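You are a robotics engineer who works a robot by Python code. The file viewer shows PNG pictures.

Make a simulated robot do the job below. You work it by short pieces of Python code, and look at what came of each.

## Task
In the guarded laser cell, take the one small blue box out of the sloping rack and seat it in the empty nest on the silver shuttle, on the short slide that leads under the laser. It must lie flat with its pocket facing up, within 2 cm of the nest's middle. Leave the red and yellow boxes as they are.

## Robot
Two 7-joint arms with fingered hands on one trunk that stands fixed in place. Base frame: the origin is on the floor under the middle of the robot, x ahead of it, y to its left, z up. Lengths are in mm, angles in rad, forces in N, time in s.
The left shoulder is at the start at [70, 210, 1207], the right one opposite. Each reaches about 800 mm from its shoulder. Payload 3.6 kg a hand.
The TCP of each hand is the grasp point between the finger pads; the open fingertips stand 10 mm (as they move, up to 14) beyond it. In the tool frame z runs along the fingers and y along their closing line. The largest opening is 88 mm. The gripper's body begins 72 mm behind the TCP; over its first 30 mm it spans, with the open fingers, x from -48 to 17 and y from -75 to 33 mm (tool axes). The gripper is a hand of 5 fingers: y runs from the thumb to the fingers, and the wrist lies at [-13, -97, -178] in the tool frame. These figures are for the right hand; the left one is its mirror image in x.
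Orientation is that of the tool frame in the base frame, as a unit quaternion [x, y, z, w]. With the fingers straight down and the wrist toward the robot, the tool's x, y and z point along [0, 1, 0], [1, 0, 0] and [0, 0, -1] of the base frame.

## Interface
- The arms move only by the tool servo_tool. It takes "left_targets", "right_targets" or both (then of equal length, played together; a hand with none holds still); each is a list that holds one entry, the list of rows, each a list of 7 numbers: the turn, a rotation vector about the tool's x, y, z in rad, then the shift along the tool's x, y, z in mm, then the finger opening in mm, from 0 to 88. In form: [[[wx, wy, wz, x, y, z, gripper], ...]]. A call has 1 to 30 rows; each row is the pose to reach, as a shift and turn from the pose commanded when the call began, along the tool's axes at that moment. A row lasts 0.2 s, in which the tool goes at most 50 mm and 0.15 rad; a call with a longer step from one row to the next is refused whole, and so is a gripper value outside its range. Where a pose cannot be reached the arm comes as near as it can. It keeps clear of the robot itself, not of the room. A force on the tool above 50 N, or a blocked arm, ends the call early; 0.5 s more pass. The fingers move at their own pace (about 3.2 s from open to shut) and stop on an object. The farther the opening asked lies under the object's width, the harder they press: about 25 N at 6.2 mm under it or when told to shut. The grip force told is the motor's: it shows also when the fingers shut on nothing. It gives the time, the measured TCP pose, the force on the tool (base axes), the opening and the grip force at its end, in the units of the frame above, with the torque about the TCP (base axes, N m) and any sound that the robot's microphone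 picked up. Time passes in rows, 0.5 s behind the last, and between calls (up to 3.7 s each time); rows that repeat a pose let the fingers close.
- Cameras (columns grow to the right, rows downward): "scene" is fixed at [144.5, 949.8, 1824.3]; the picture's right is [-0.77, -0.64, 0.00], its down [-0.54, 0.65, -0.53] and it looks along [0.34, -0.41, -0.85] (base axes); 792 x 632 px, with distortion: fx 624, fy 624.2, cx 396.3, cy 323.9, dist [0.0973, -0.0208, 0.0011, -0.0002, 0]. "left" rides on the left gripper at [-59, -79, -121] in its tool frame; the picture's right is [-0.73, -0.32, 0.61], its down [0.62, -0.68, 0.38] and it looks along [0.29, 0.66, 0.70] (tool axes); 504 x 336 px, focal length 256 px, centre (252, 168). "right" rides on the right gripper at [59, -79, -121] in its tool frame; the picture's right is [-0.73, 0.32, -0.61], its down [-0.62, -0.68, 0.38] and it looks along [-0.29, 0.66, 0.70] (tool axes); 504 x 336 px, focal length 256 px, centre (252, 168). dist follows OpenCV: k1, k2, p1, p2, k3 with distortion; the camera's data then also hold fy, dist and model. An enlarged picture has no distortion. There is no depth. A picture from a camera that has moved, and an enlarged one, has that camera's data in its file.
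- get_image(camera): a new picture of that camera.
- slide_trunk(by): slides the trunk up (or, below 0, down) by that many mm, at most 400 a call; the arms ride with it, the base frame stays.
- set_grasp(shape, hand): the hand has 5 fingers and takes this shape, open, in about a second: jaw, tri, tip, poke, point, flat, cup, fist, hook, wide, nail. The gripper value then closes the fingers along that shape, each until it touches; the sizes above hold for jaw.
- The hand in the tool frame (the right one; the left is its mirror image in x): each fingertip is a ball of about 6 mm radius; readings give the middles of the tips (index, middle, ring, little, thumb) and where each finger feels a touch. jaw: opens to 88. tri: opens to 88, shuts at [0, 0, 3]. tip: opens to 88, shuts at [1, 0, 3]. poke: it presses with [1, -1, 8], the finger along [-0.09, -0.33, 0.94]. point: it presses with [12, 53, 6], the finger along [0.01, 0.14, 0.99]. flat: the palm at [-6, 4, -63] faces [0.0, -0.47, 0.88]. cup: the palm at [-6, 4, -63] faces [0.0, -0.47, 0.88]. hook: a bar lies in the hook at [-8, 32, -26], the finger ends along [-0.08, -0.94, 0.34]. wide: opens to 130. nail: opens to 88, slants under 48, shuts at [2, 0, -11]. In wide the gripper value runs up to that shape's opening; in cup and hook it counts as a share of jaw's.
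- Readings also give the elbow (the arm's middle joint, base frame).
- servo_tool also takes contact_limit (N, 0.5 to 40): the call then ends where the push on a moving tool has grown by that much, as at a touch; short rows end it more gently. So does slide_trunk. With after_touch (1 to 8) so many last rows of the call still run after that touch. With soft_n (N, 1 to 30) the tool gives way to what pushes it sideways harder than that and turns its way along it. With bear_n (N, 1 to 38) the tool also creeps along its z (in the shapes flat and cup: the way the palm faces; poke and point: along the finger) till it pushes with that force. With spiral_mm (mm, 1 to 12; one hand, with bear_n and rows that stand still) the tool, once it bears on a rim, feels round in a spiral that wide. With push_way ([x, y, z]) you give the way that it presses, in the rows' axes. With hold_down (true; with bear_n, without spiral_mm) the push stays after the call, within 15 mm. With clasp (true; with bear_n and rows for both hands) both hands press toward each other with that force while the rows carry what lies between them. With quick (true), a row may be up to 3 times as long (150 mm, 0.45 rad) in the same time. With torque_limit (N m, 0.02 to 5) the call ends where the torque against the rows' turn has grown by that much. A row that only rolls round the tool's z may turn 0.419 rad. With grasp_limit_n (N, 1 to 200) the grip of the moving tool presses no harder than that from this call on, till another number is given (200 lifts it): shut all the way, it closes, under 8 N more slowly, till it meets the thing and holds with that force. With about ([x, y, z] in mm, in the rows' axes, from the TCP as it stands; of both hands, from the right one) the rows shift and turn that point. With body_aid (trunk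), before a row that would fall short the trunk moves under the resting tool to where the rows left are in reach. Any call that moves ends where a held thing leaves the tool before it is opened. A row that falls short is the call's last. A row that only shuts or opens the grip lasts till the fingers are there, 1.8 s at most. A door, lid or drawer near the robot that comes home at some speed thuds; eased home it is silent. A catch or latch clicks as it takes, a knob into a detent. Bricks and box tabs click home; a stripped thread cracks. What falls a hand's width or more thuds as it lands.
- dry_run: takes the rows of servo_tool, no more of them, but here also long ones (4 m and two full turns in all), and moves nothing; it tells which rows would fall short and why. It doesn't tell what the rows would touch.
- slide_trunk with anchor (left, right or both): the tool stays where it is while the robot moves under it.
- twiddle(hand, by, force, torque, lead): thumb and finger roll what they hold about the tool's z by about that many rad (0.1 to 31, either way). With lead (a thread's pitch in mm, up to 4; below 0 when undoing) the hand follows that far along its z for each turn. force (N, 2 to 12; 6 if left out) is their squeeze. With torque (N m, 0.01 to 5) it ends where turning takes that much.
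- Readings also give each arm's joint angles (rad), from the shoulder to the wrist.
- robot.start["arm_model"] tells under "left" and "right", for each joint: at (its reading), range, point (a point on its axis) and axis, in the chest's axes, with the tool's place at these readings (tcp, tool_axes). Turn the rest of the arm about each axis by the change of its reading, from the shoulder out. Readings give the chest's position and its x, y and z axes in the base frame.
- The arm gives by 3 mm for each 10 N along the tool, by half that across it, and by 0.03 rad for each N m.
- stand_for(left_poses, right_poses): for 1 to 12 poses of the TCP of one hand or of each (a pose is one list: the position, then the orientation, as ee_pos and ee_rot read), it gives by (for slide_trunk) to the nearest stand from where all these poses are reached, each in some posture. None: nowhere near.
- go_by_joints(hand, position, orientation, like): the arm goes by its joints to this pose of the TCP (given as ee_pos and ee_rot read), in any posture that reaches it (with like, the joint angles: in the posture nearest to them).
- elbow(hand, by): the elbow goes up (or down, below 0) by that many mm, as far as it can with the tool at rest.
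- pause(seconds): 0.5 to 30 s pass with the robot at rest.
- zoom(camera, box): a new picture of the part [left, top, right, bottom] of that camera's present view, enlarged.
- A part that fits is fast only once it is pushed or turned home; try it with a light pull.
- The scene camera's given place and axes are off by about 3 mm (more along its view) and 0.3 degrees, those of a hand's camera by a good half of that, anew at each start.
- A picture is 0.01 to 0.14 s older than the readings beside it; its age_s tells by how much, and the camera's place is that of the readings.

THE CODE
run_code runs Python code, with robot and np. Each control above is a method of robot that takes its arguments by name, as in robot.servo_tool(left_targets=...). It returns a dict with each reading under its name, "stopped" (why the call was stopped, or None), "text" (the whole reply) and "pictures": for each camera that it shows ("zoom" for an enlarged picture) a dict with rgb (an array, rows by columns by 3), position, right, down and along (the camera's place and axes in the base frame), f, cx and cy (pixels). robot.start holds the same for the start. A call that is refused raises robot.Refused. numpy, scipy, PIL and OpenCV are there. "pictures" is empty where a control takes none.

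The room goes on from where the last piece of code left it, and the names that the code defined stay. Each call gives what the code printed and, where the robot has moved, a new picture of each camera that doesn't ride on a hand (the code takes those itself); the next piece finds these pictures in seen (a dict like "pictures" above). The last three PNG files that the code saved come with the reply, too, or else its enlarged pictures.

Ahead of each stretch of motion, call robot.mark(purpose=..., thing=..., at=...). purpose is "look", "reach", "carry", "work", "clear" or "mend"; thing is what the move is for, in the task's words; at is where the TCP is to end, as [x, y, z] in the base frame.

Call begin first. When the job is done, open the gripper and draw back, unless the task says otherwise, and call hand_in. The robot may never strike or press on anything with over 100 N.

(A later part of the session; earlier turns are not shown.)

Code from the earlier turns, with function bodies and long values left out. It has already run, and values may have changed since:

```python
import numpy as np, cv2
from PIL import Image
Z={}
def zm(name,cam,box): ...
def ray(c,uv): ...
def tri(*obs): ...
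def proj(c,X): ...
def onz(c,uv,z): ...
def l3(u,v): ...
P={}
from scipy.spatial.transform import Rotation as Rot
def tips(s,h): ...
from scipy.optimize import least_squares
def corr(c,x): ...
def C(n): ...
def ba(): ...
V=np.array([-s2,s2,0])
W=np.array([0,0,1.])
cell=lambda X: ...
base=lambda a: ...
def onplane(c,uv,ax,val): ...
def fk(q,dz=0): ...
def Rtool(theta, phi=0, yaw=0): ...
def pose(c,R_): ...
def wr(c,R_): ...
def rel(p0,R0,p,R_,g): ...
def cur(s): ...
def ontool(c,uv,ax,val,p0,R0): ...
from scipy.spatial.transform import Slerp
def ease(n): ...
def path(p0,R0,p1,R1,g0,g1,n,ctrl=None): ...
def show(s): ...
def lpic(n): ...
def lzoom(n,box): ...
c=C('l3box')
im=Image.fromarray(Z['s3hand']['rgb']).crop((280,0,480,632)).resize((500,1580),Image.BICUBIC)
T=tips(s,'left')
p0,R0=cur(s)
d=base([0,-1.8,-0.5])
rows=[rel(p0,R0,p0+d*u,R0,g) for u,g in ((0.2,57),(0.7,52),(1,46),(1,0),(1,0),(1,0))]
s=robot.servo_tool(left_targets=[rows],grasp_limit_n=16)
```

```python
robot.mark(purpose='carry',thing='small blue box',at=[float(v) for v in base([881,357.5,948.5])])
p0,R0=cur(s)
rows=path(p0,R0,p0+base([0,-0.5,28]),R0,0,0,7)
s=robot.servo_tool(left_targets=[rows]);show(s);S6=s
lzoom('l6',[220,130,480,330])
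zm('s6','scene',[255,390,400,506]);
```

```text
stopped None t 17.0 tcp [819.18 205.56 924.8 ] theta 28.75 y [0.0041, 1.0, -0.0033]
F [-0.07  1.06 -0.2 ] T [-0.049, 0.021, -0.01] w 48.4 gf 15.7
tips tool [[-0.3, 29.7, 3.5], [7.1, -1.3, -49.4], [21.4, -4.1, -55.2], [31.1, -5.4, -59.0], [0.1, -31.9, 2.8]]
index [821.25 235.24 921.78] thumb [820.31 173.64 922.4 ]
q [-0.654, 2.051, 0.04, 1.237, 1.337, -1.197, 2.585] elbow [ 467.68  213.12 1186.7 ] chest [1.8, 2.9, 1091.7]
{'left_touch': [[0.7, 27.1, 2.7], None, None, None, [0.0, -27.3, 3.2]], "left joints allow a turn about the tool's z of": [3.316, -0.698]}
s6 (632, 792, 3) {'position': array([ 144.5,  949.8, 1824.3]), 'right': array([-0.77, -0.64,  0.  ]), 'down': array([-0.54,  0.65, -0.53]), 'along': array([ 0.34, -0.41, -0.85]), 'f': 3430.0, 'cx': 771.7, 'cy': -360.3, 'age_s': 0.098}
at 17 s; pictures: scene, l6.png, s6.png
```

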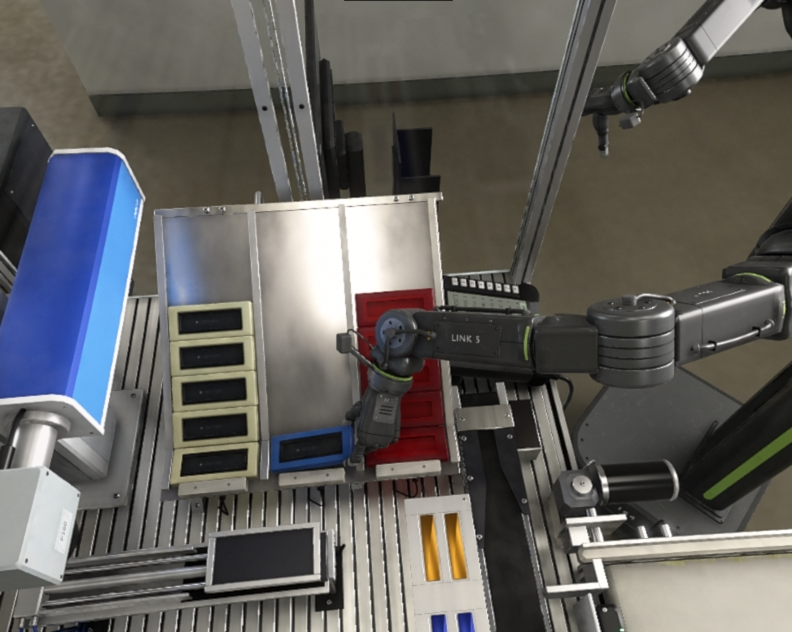

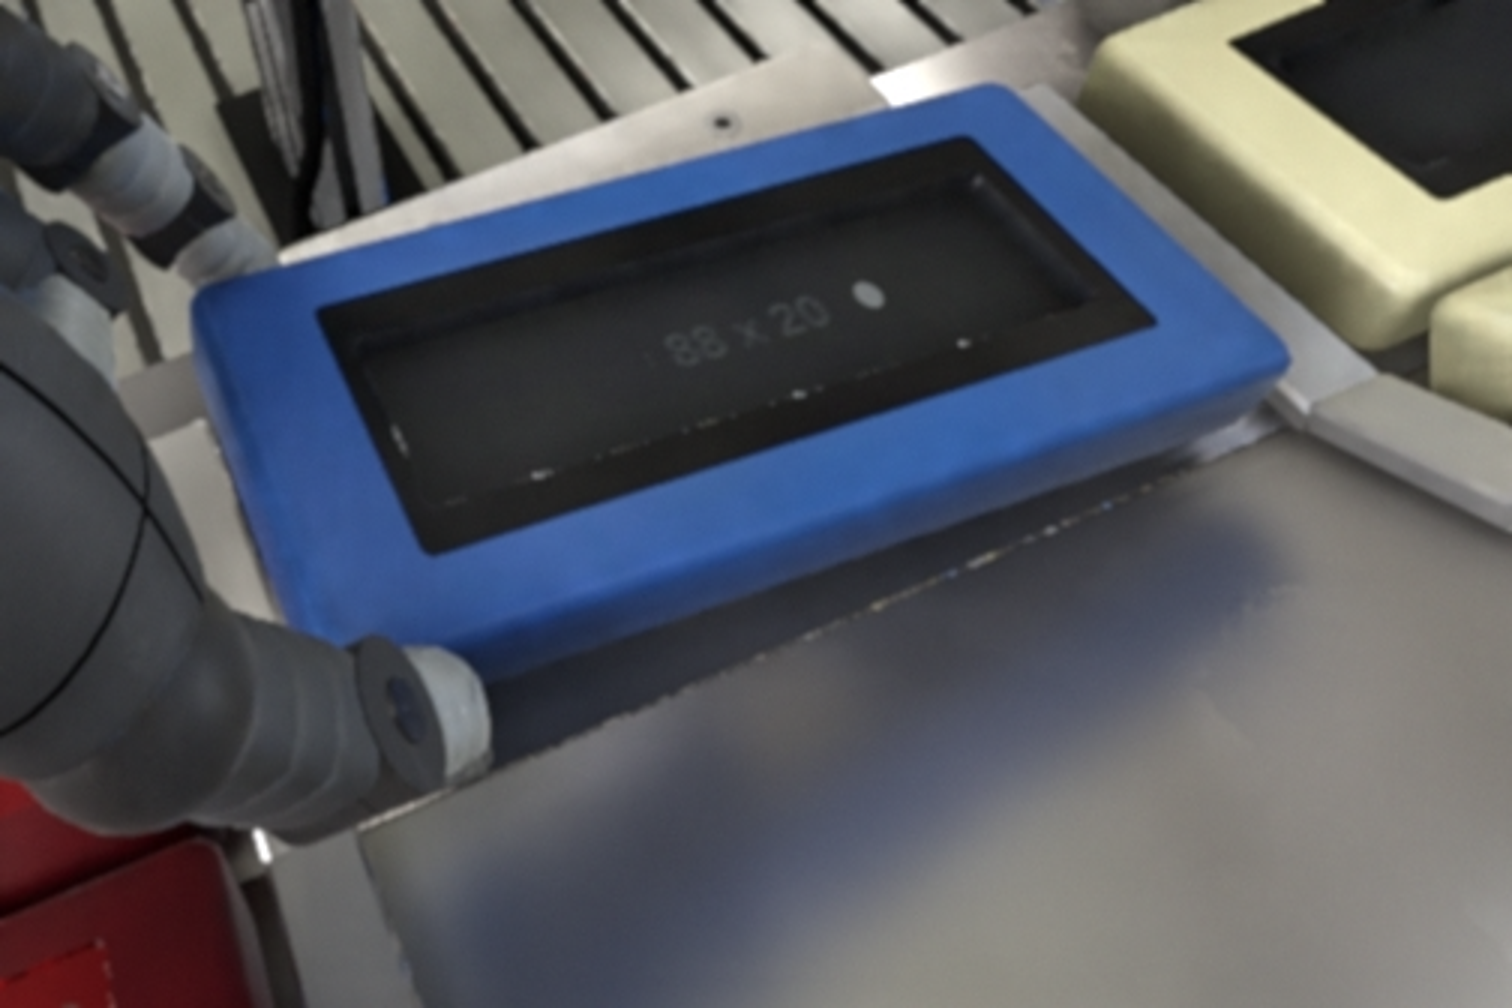

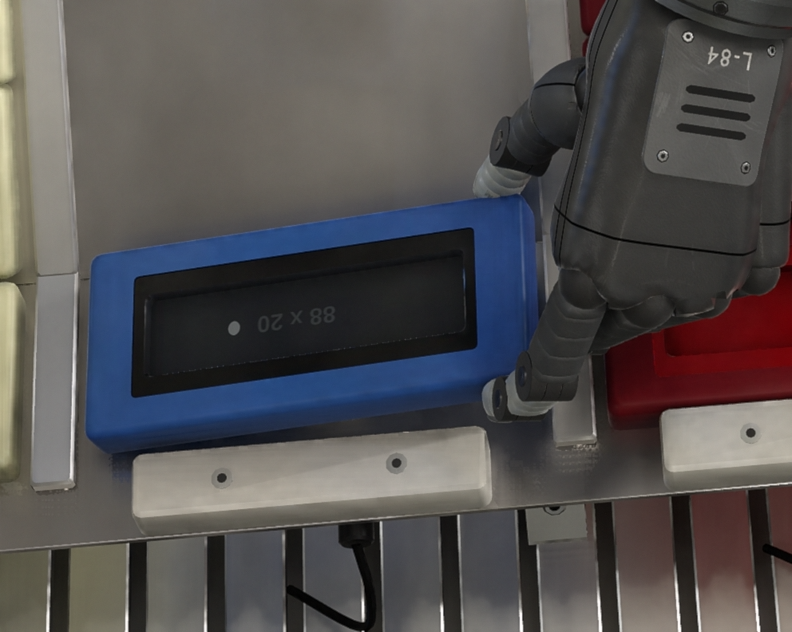

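```python
BM={'TL':[49,-17.55,0],'TR':[-49,-17.55,0],'BR':[-49,17.55,0],'BL':[49,17.55,0],'dot':[21.15,0,-4]}
def fitbox(obs,x0):
    def f(x):
        Rb=Rot.from_rotvec(x[:3]);r=[]
        for n,dd in obs.items():
            c=C(n)
            for k,uv in dd.items():
                uv=l3(*uv) if n[0]=='l' else uv
                r.append((proj(c,base(Rb.apply(BM[k])+x[3:]))-uv)*(1 if n[0]=='l' else .7))
        return np.concatenate(r)
    o=least_squares(f,np.r_[0,0,0,x0],x_scale='jac');x=o.x;Rb=Rot.from_rotvec(x[:3])
    print(list(obs),'yaw,pitch,roll',Rb.as_euler('ZYX',degrees=True),'top mid',x[3:],'rms',np.sqrt(np.mean(o.fun**2)).round(2))
    print('   bottom near',Rb.apply([-63,0,-15])+x[3:],'far',Rb.apply([63,0,-15])+x[3:]);return x
o5={'l5':{'TR':(748,551),'BR':(634,307),'BL':(1332,28),'dot':(1221,220)}}
fitbox(o5,[876,205,901])
o6l={'l6':{'TL':(1160,322),'TR':(428,556),'BR':(315,308),'BL':(968,133),'dot':(868,294)}}
o6s={'s6':{'TL':(134,277),'TR':(473,227),'BR':(476,348),'BL':(131,398),'dot':(234,328)}}
fitbox(o6l,[876,205,915]);fitbox({**o6l,**o6s},[876,205,915]);
```

```text
['l5'] yaw,pitch,roll [-0.38 -0.44  0.15] top mid [876.   205.01 900.44] rms 0.15
   bottom near [813.12 205.47 884.96] far [939.11 204.63 885.92]
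['l6'] yaw,pitch,roll [-0.39 10.7   0.65] top mid [876.86 203.6  918.51] rms 0.16
   bottom near [812.17 204.2  915.47] far [935.98 203.37 892.07]
['l6', 's6'] yaw,pitch,roll [-0.48 10.75  0.11] top mid [876.3  203.12 919.4 ] rms 0.62
   bottom near [811.61 203.69 916.41] far [935.4  202.65 892.92]
at 17 s; pictures: none, as the robot has not moved
```

```python
lzoom('l7',[220,130,480,330])
zm('s7','scene',[255,390,400,506]);
print(robot.get_image(camera='left').keys())
```

```text
s7 (632, 792, 3) {'position': array([ 144.5,  949.8, 1824.3]), 'right': array([-0.77, -0.64,  0.  ]), 'down': array([-0.54,  0.65, -0.53]), 'along': array([ 0.34, -0.41, -0.85]), 'f': 3430.0, 'cx': 771.7, 'cy': -360.3, 'age_s': 0.098}
dict_keys(['stopped', 'text', 'taken', 'pictures'])
at 17 s; pictures: l7.png, s7.png
```

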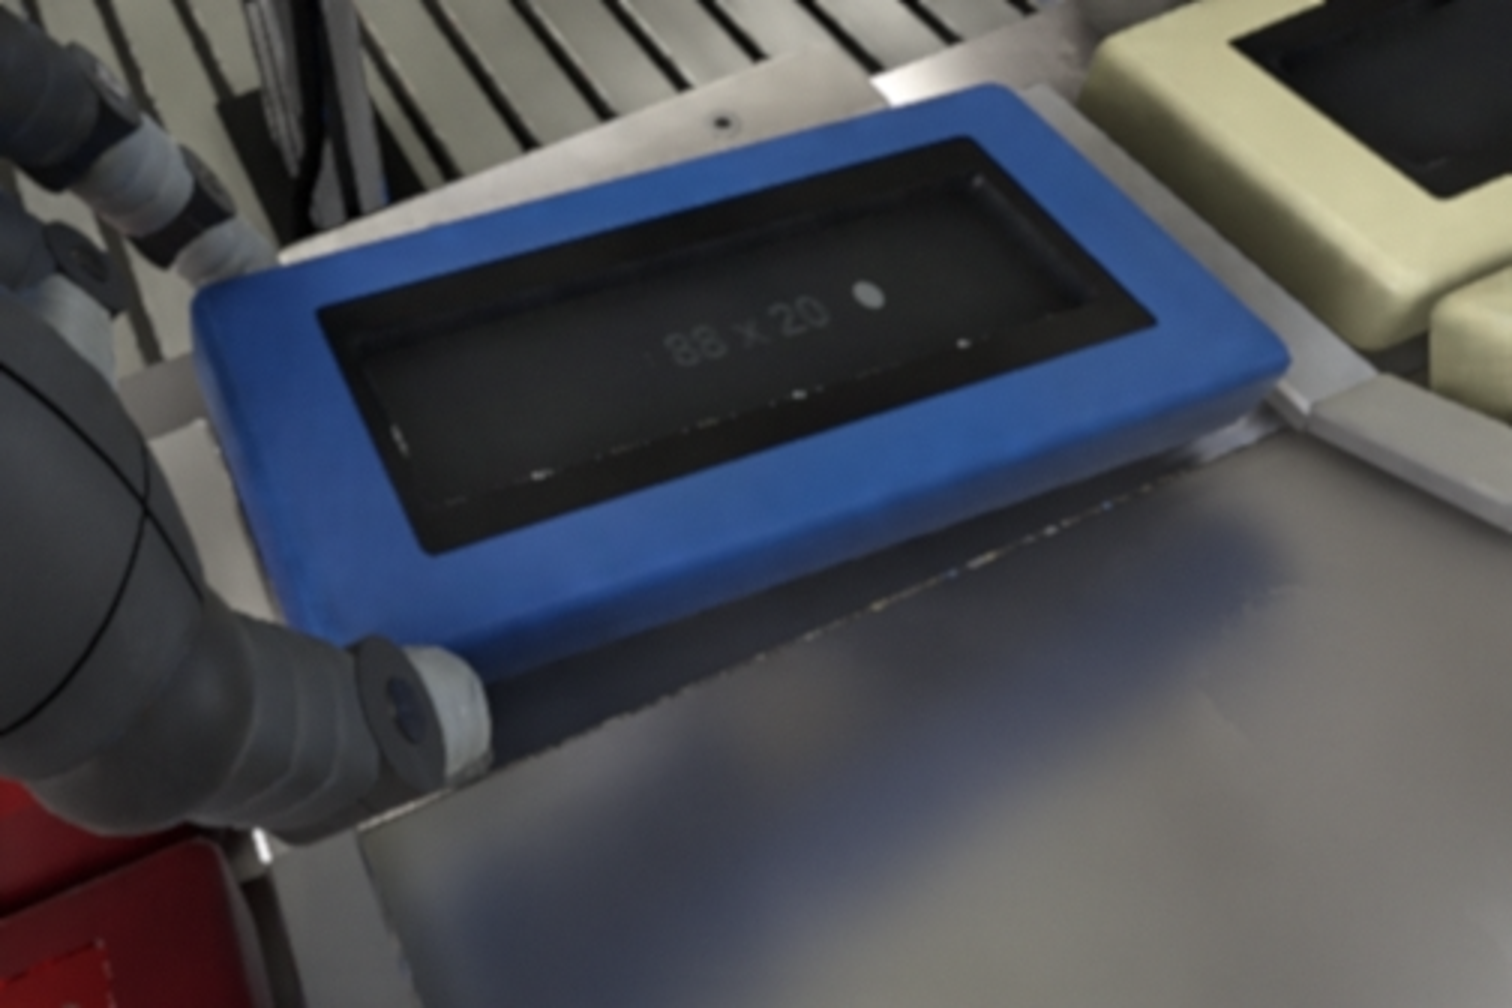

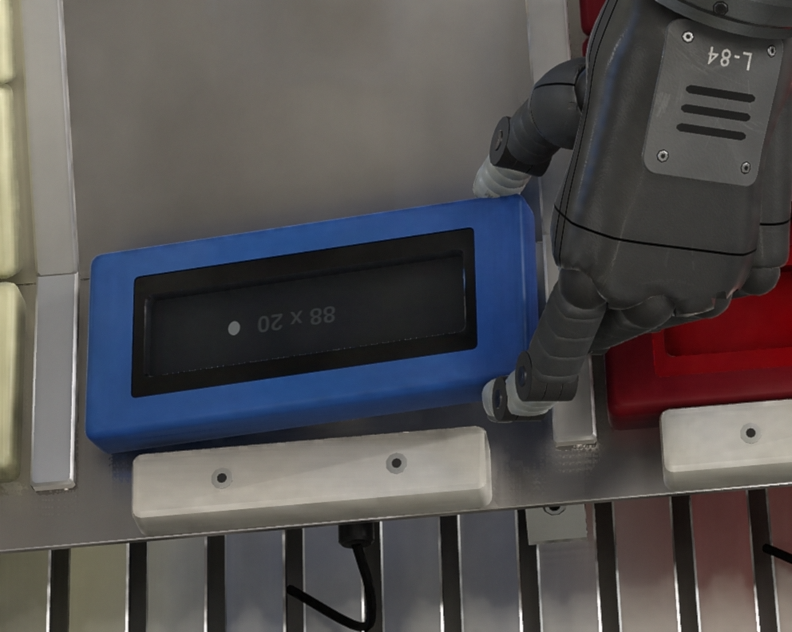

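```python
p0,R0=cur(s)
R1=Rot.from_rotvec(W*np.radians(0.4)).as_matrix()@Rot.from_rotvec(-V*np.radians(15)).as_matrix()@R0
p1=base([878.8,358.4,978])
n=16
rows=path(p0,R0,p1,R1,0,0,n,ctrl=[base([819,205,1005]),base([875,350,1015])])
sl=Slerp([0,1],Rot.from_matrix([R0,R1]));e=np.r_[ease(9),np.ones(n-9)]
for r,u in zip(rows,e): r[:3]=map(float,Rot.from_matrix(R0.T@sl(u).as_matrix()).as_rotvec())
t=robot.dry_run(left_targets=[rows])['text'];print(t)
if t.startswith('every'):
    s=robot.servo_tool(left_targets=[rows],grasp_limit_n=22);show(s);S8=s
    lzoom('l8',[220,130,480,330])
    zm('s8','scene',[185,490,365,631]);
```

```text
every row is in reach
left fingertips at the last pose, as now bent (base frame): [[349.0, 896.0, 977.0], [341.0, 845.0, 1011.0], [333.0, 834.0, 1004.0], [327.0, 826.0, 1000.0], [392.0, 854.0, 977.0]]
stopped None t 20.5 tcp [877.94 358.5  979.1 ] theta 44.1 y [-0.0044, 1.0, -0.0032]
F [-0.99 -0.28 -0.4 ] T [-0.021, 0.007, -0.01] w 43.8 gf 21.9
tips tool [[-0.3, 29.7, 3.5], [7.1, -1.3, -49.4], [21.4, -4.1, -55.2], [31.1, -5.4, -59.0], [0.1, -31.9, 2.8]]
index [880.47 388.21 976.7 ] thumb [879.96 326.61 977.12]
q [-0.517, 1.876, -0.066, 0.853, 1.21, -0.876, 2.391] elbow [ 456.08  256.26 1153.6 ] chest [1.4, 3.3, 1091.4]
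{'left_touch': [[-0.2, 26.7, 3.1], None, None, None, [-0.2, -28.2, 3.3]], "left joints allow a turn about the tool's z of": [1.222, -0.349]}
s8 (632, 792, 3) {'position': array([ 144.5,  949.8, 1824.3]), 'right': array([-0.77, -0.64,  0.  ]), 'down': array([-0.54,  0.65, -0.53]), 'along': array([ 0.34, -0.41, -0.85]), 'f': 2790.4, 'cx': 928.5, 'cy': -719.3, 'age_s': 0.059}
at 20 s; pictures: scene, l8.png, s8.png
```

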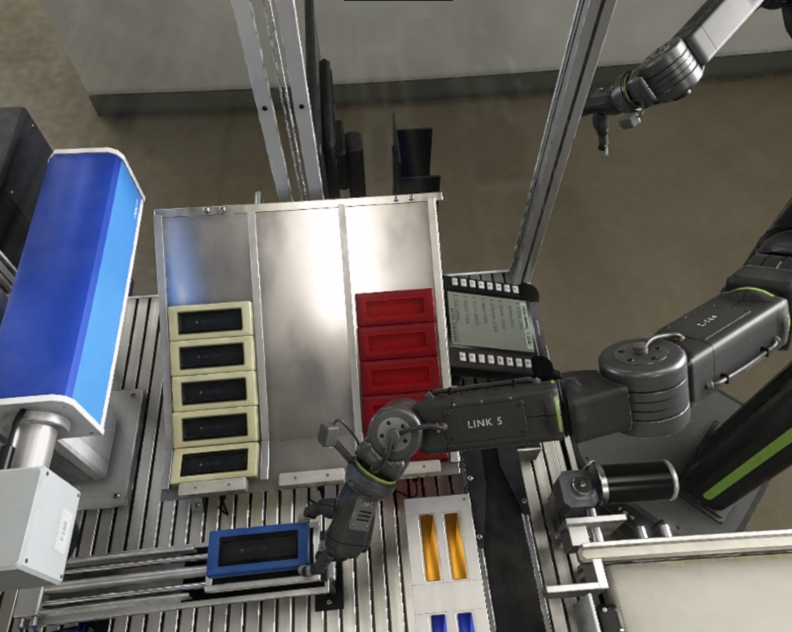

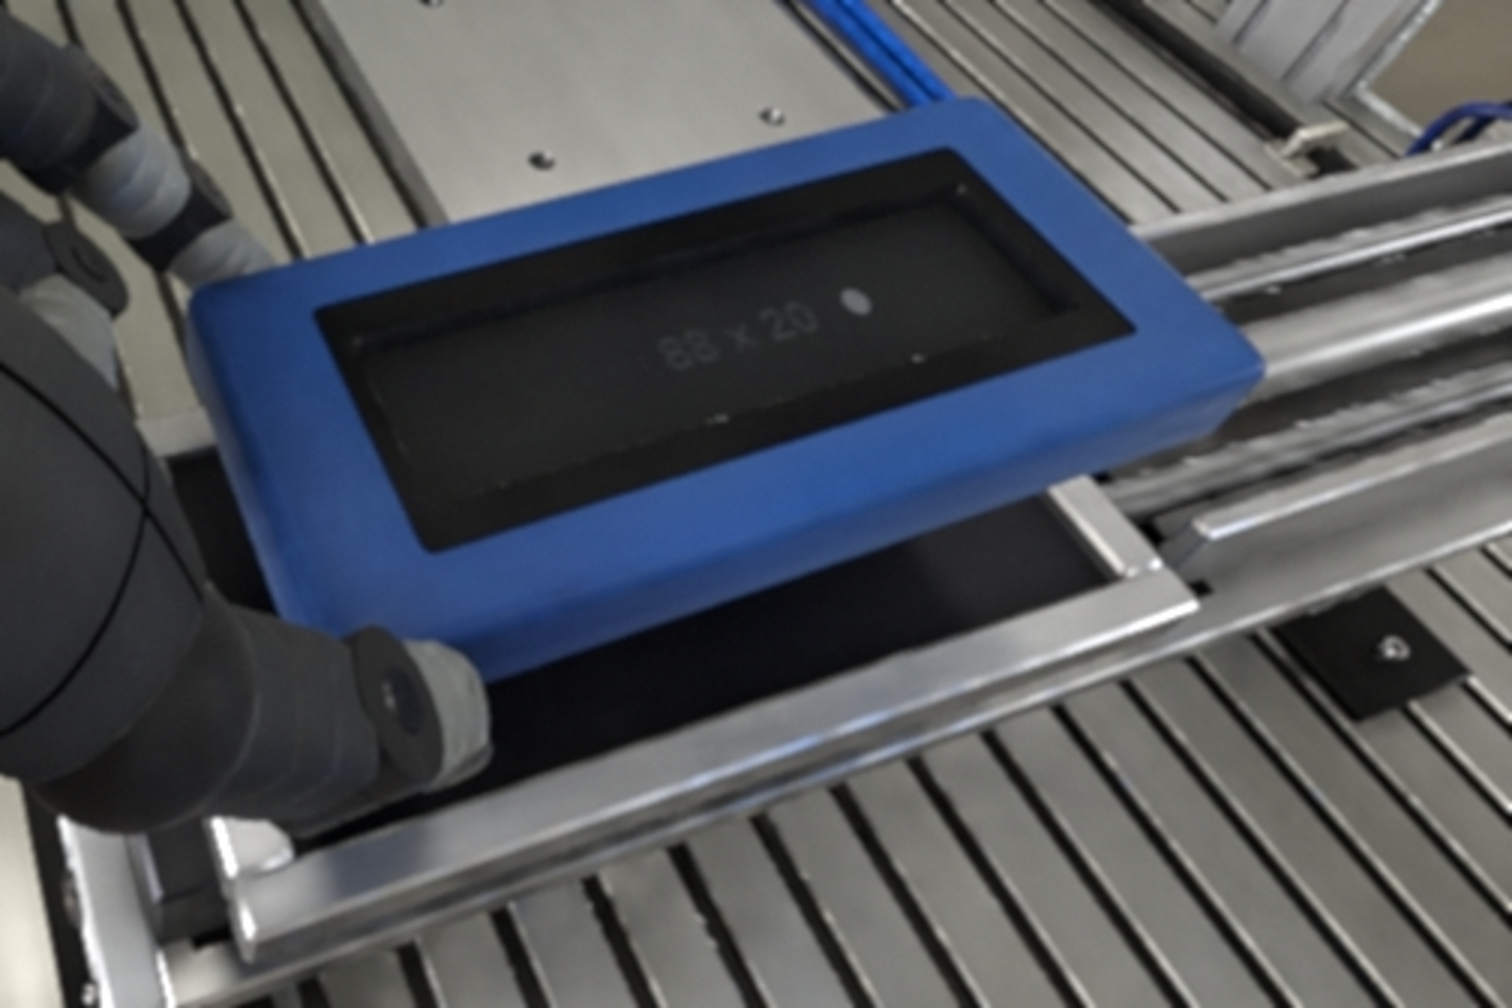

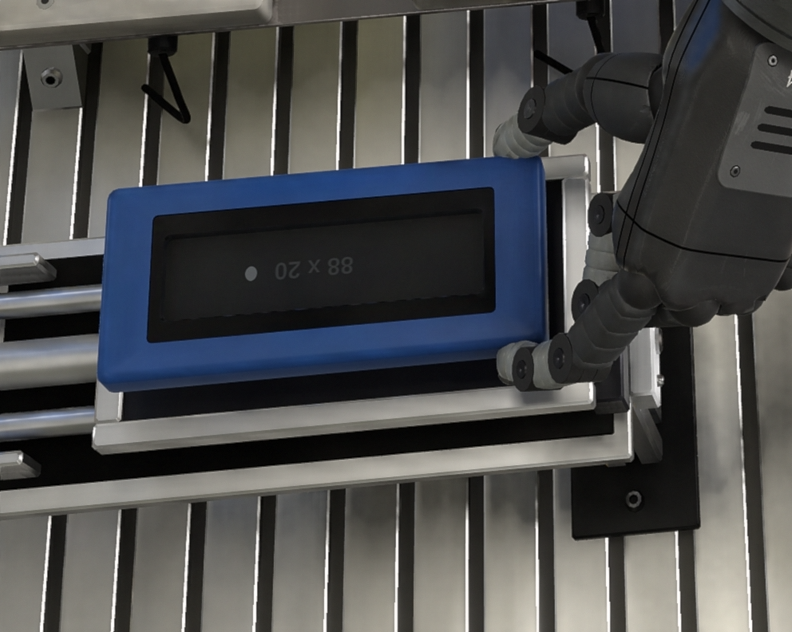

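```python
o8l={'l8':{'TL':(1138,331),'TR':(427,554),'BR':(312,309),'BL':(951,146),'dot':(855,301)}}
o8s={'s8':{'TL':(154,215),'TR':(493,186),'BR':(496,312),'BL':(147,343),'dot':(251,273)}}
fitbox(o8l,[936,357,985]);x8=fitbox({**o8l,**o8s},[936,357,985]);
for z in (940.5,):
    print('nest in hand cam',cell(onz(C('l8'),l3(1122,578),z)),cell(onz(C('l8'),l3(297,856),z)),'outer',cell(onz(C('l8'),l3(1198,602),z)),cell(onz(C('l8'),l3(243,915),z)))
    print('nest in scene',[cell(onz(C('s8'),uv,z)) for uv in [(561,179),(122,420),(589,155),(93,447),(594,404)]])
print('floor at far wall',onplane(C('l8'),l3(1080,540),0,1002.2),onplane(C('l8'),l3(1090,533),0,1002.2))
print('floor at far wall',onplane(C('l2nest'),l3(1100,230),0,1002.2),onplane(C('l2nest'),l3(600,258),1,386.5))
```

```text
['l8'] yaw,pitch,roll [ 0.61 -2.58  0.34] top mid [934.65 357.35 986.73] rms 0.1
   bottom near [872.39 356.78 968.91] far [998.26 358.12 974.59]
['l8', 's8'] yaw,pitch,roll [ 0.53 -2.76 -0.06] top mid [934.81 357.55 986.45] rms 0.42
   bottom near [872.6  356.96 968.43] far [998.45 358.12 974.5 ]
nest in hand cam [1001.98  326.85  940.5 ] [870.79 326.97 940.5 ] outer [1010.3   320.39  940.5 ] [862.5  322.74 940.5 ]
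nest in scene [array([870.94, 327.08, 940.5 ]), array([1001.79,  386.13,  940.5 ]), array([862.14, 320.47, 940.5 ]), array([1009.81,  392.95,  940.5 ]), array([862.25, 393.9 , 940.5 ])]
floor at far wall [1002.2   334.42  938.74] [1002.2   334.13  941.29]
floor at far wall [1002.2   356.24  936.8 ] [933.46 386.5  939.42]
at 20 s; pictures: none, as the robot has not moved
```

```python
p0,R0=cur(s)
Rb=Rot.from_rotvec(x8[:3]);bot=Rb.apply([0,0,-15])+x8[3:]
off=Rb.inv().apply(bot-cell(p0))
tgt=np.array([936.2,356.7,936.3])-off;print(off,tgt)
R1=Rot.from_rotvec(W*np.radians(-0.6)).as_matrix()@Rot.from_rotvec(V*np.radians(2.0)).as_matrix()@R0
robot.mark(purpose='carry',thing='small blue box',at=[float(v) for v in base(tgt)])
rows=path(p0,R0,base(tgt),R1,0,0,11,ctrl=[base(tgt+[0,0,12])])
t=robot.dry_run(left_targets=[rows])['text'];print(t)
if t.startswith('every'):
    s=robot.servo_tool(left_targets=[rows],contact_limit=3);show(s);S9=s
    lzoom('l9',[220,130,480,330])
    zm('s9','scene',[185,490,365,631]);
```

```text
[ 57.14  -1.48 -10.4 ] [879.06 358.18 946.7 ]
every row is in reach
left fingertips at the last pose, as now bent (base frame): [[350.0, 897.0, 945.0], [343.0, 847.0, 980.0], [334.0, 836.0, 974.0], [328.0, 828.0, 970.0], [393.0, 854.0, 945.0]]
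stopped stopped in row 11 (left hand): the force on the tool changed by as much as was asked; the commanded pose now lies on the row's line, as far along as the tool got t 23.1 tcp [879.29 358.29 951.2 ] theta 42.18 y [0.0031, 1.0, -0.0006]
F [-0.14 -0.42 -0.1 ] T [0.014, 0.028, 0.0] w 44.2 gf 21.6
tips tool [[-0.3, 29.7, 3.5], [7.1, -1.3, -49.4], [21.4, -4.1, -55.2], [31.1, -5.4, -59.0], [-0.4, -32.5, 3.2]]
index [881.95 387.98 948.79] thumb [881.63 325.78 949.12]
q [-0.696, 1.876, 0.024, 0.806, 1.267, -0.836, 2.382] elbow [ 463.37  249.82 1143.9 ] chest [1.4, 3.1, 1091.4]
{'left_touch': [[-0.1, 27.0, 3.1], None, None, None, [0.1, -27.9, 2.9]], "left joints allow a turn about the tool's z of": [1.222, -0.349], 'stopped in row 11 (left hand)': "the force on the tool changed by as much as was asked; the commanded pose now lies on the row's line, as far along as the tool got"}
s9 (632, 792, 3) {'position': array([ 144.5,  949.8, 1824.3]), 'right': array([-0.77, -0.64,  0.  ]), 'down': array([-0.54,  0.65, -0.53]), 'along': array([ 0.34, -0.41, -0.85]), 'f': 2790.4, 'cx': 928.5, 'cy': -719.3, 'age_s': 0.07}
at 23 s; pictures: scene, l9.png, s9.png
```

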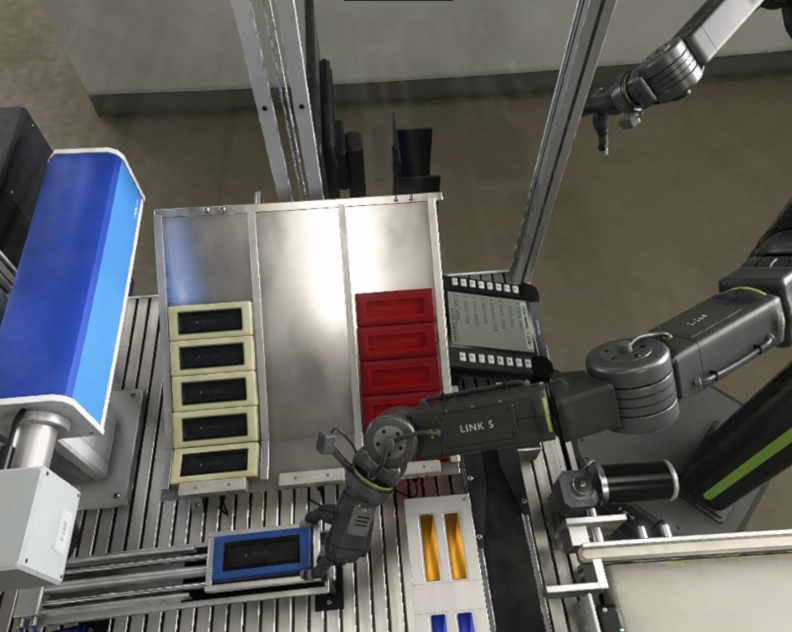

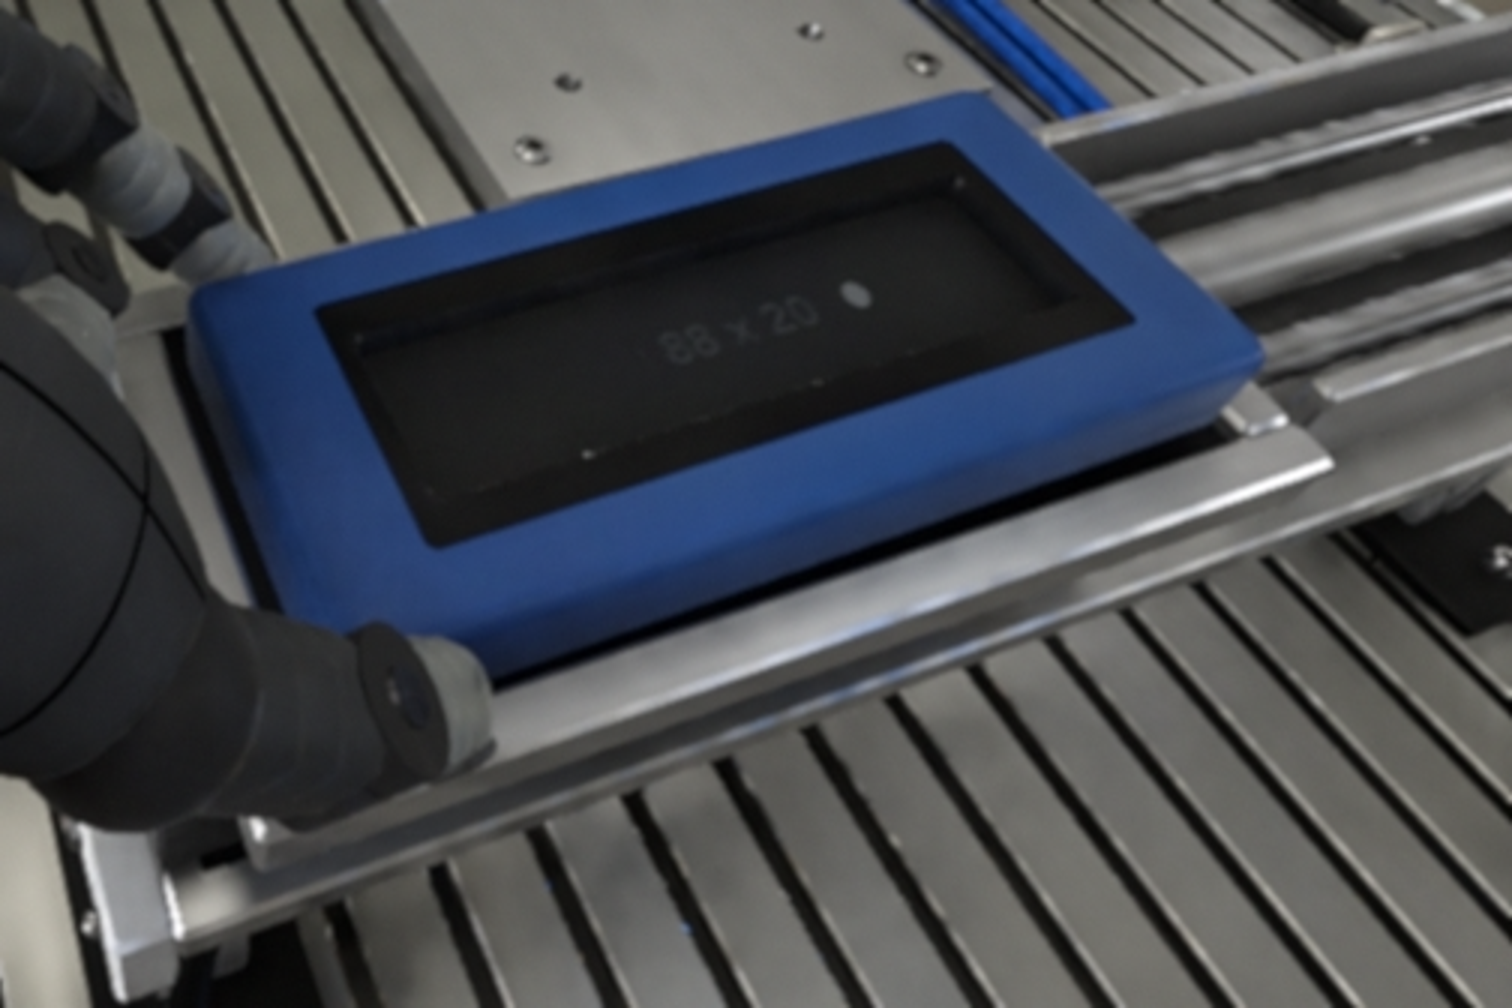

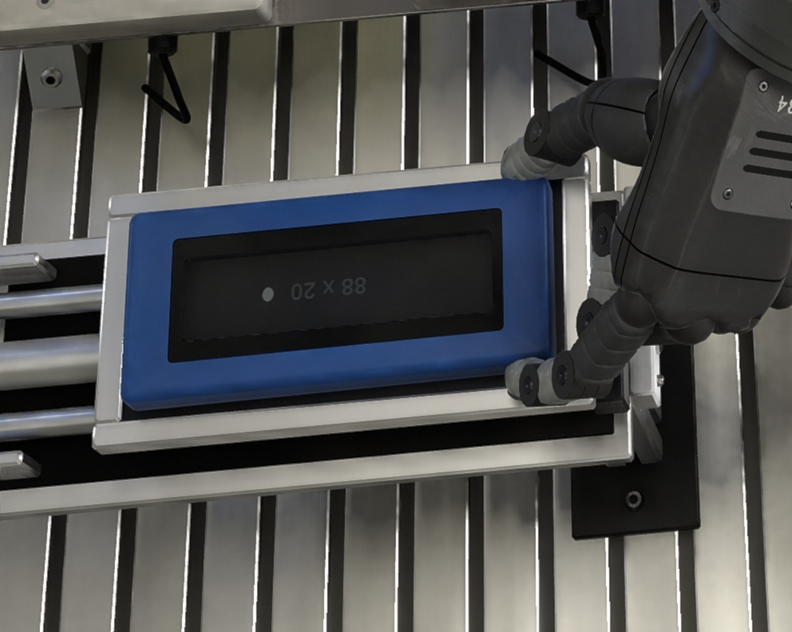

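```python
o9l={'l9':{'TL':(1136,321),'TR':(433,550),'BR':(313,305),'BL':(948,140),'dot':(855,294)}}
o9s={'s9':{'TL':(173,239),'TR':(501,208),'BR':(503,329),'BL':(167,362),'dot':(268,294)}}
fitbox(o9l,[936,357,955]);x9=fitbox({**o9l,**o9s},[936,357,955]);
zm('s9a','scene',[195,520,265,600]);zm('s9b','scene',[275,510,345,595]);
```

```text
['l9'] yaw,pitch,roll [ 0.69 -0.33  0.44] top mid [936.2  356.65 955.55] rms 0.21
   bottom near [873.29 356.02 940.19] far [999.28 357.52 940.92]
['l9', 's9'] yaw,pitch,roll [ 0.6  -0.37  0.31] top mid [936.27 356.45 955.77] rms 0.65
   bottom near [873.37 355.87 940.37] far [999.36 357.18 941.17]
s9a (632, 792, 3) {'position': array([ 144.5,  949.8, 1824.3]), 'right': array([-0.77, -0.64,  0.  ]), 'down': array([-0.54,  0.65, -0.53]), 'along': array([ 0.34, -0.41, -0.85]), 'f': 5082.0, 'cx': 1723.1, 'cy': -1565.6, 'age_s': 0.07}
s9b (632, 792, 3) {'position': array([ 144.5,  949.8, 1824.3]), 'right': array([-0.77, -0.64,  0.  ]), 'down': array([-0.54,  0.65, -0.53]), 'along': array([ 0.34, -0.41, -0.85]), 'f': 4795.5, 'cx': 1049.7, 'cy': -1411.6, 'age_s': 0.07}
at 23 s; pictures: s9a.png, s9b.png
```

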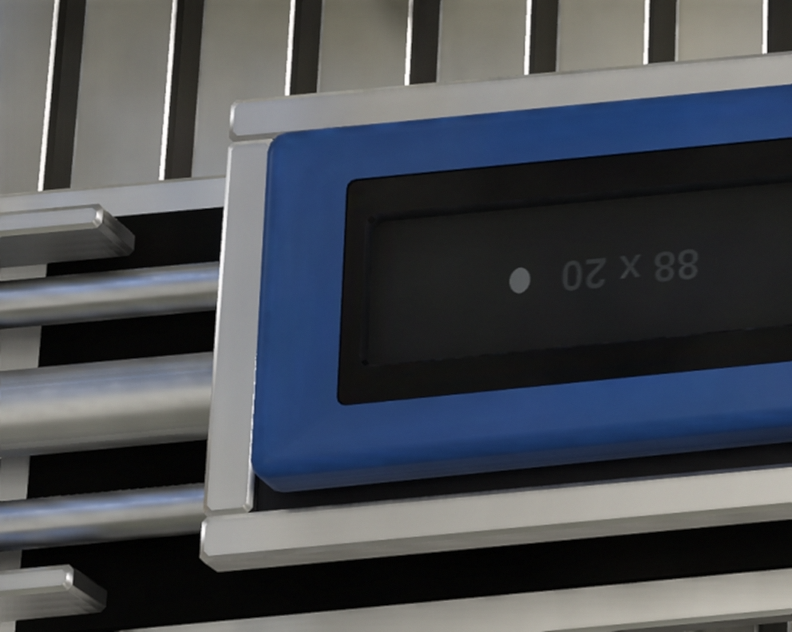

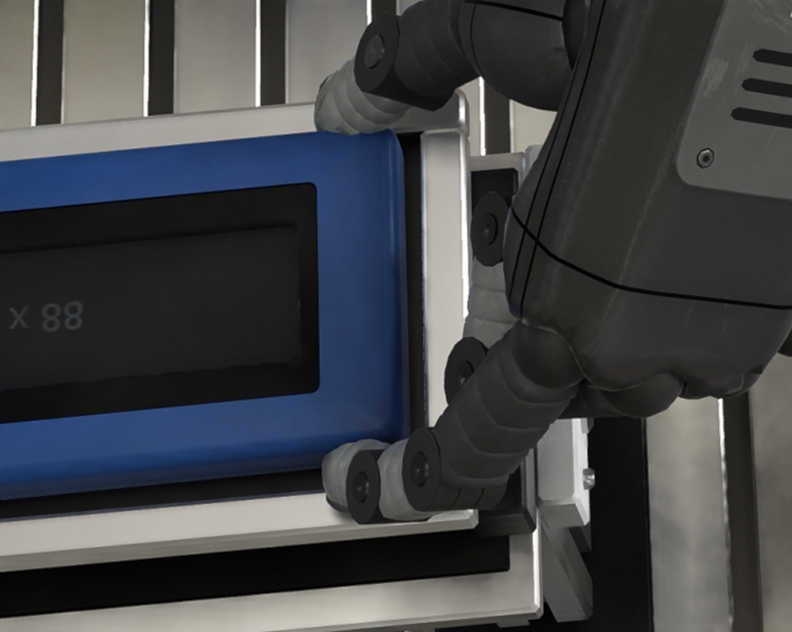

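```python
p0,R0=cur(s)
robot.mark(purpose='clear',thing='small blue box',at=[float(v) for v in base([745,285,1075])])
pd=p0+[0,0,-2.0]
rows=[rel(p0,R0,pd,R0,0),rel(p0,R0,pd,R0,70)]
s=robot.servo_tool(left_targets=[rows]);show(s);S10=s
lzoom('l10',[220,130,480,330])
zm('s10','scene',[185,490,365,631]);
```

```text
stopped None t 24.9 tcp [878.72 358.86 947.8 ] theta 42.09 y [0.0029, 1.0, 0.0001]
F [-0.42  0.71 -0.9 ] T [0.028, 0.014, -0.04] w 71.2 gf 0.1
tips tool [[0.0, 41.7, 3.8], [6.4, -3.8, -40.0], [20.4, -5.9, -49.3], [31.4, -7.0, -53.0], [0.1, -42.2, 3.4]]
index [881.39 400.55 944.98] thumb [880.8  316.65 945.21]
q [-0.7, 1.873, 0.023, 0.81, 1.264, -0.833, 2.389] elbow [ 460.33  250.6  1141.8 ] chest [1.4, 3.1, 1091.4]
{"left joints allow a turn about the tool's z of": [1.222, -0.349]}
s10 (632, 792, 3) {'position': array([ 144.5,  949.8, 1824.3]), 'right': array([-0.77, -0.64,  0.  ]), 'down': array([-0.54,  0.65, -0.53]), 'along': array([ 0.34, -0.41, -0.85]), 'f': 2790.4, 'cx': 928.5, 'cy': -719.3, 'age_s': 0.055}
at 25 s; pictures: scene, l10.png, s10.png
```

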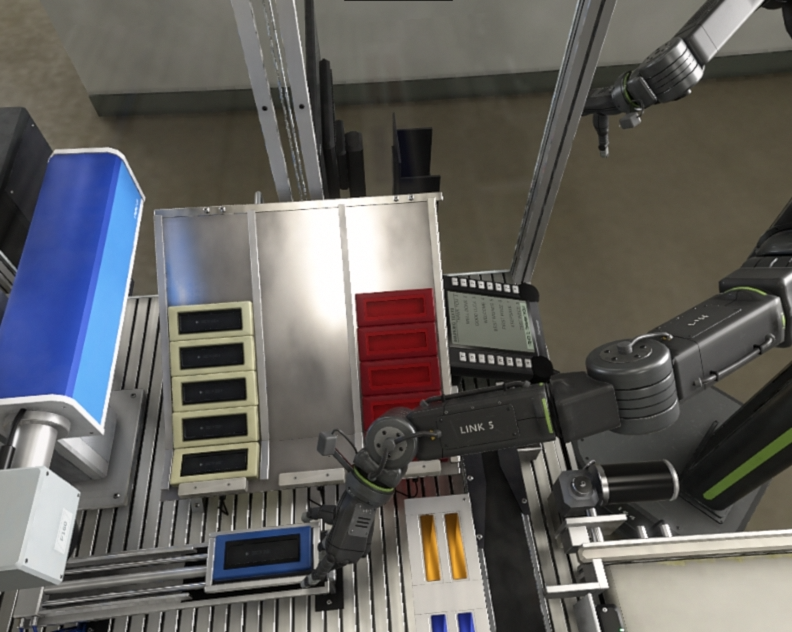

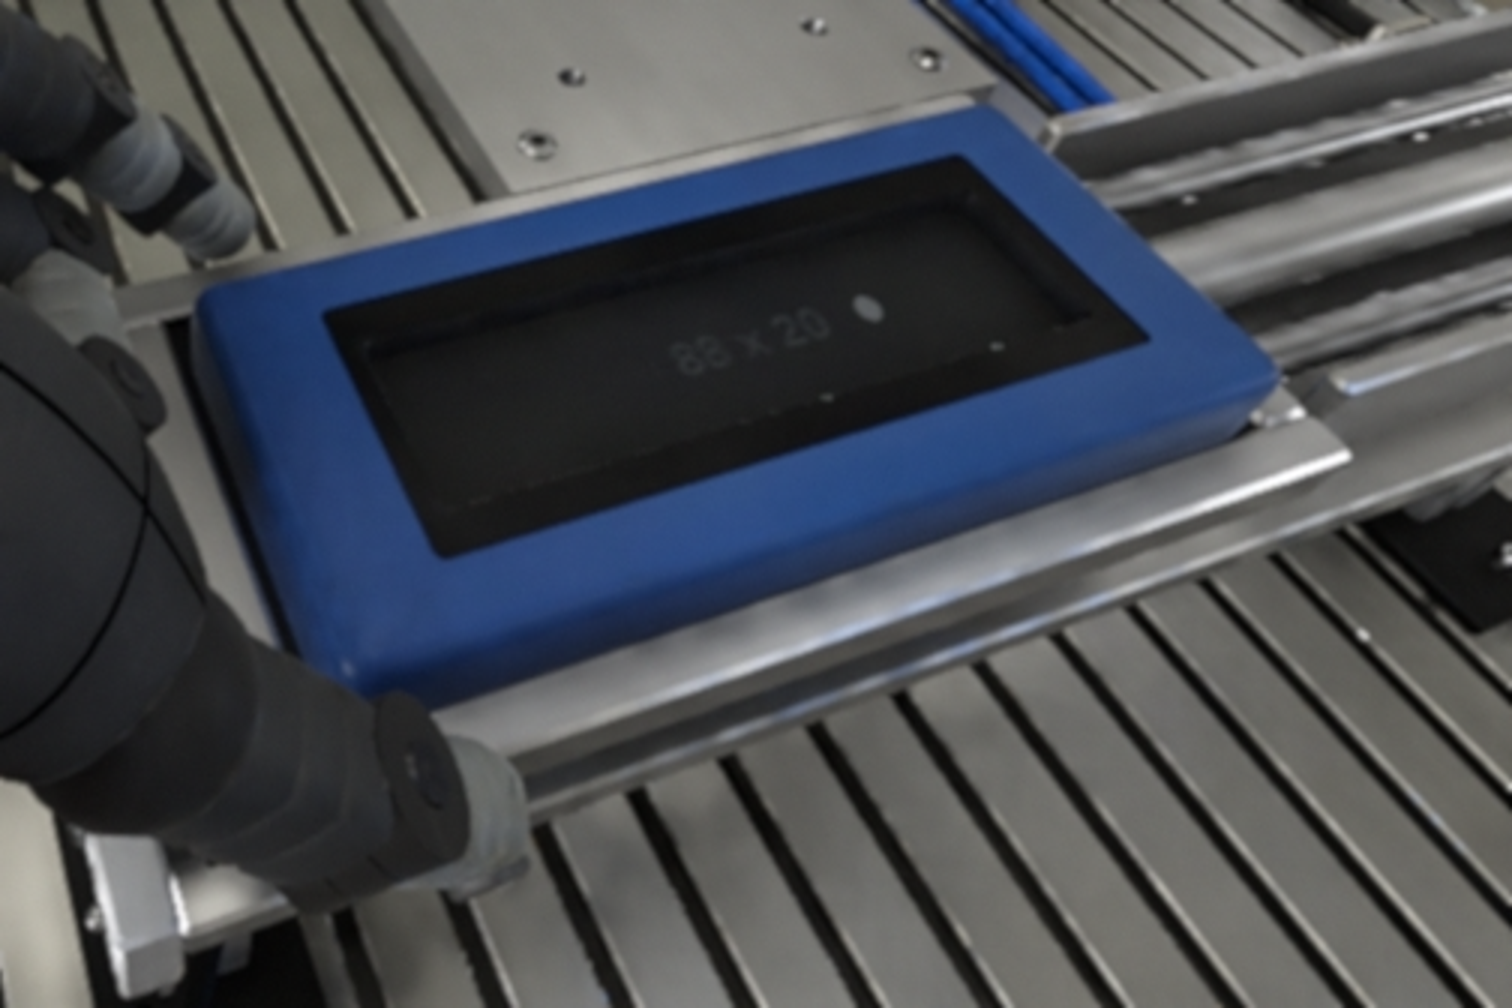

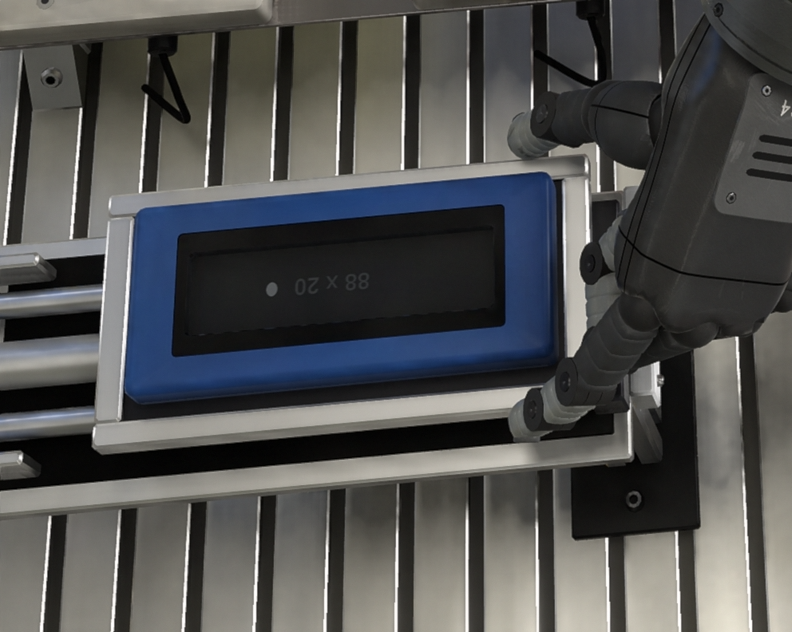

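```python
ol={'l10':{'TL':(1152,342),'TR':(441,560),'BR':(321,311),'BL':(961,153),'dot':(867,309)}}
os_={'s10':{'TL':(178,234),'TR':(504,204),'BR':(505,325),'BL':(172,357),'dot':(272,289)}}
fitbox(ol,[936,357,955]);x10=fitbox({**ol,**os_},[936,357,955]);
Rb=Rot.from_rotvec(x10[:3]);print([Rb.apply([a,b,-15])+x10[3:] for a in (-63,63) for b in (-27,27)])
lzoom('l10a',[400,170,490,235]);lzoom('l10b',[230,220,350,300])
```

```text
['l10'] yaw,pitch,roll [0.24 0.41 0.53] top mid [936.7  355.01 953.56] rms 0.2
   bottom near [873.59 354.89 939.02] far [999.59 355.42 938.1 ]
['l10', 's10'] yaw,pitch,roll [0.23 0.58 0.01] top mid [936.02 354.59 954.3 ] rms 0.54
   bottom near [872.87 354.34 939.94] far [998.86 354.85 938.66]
[array([872.98, 327.34, 939.94]), array([872.76, 381.34, 939.95]), array([998.97, 327.85, 938.66]), array([998.76, 381.85, 938.67])]
at 25 s; pictures: l10a.png, l10b.png
```

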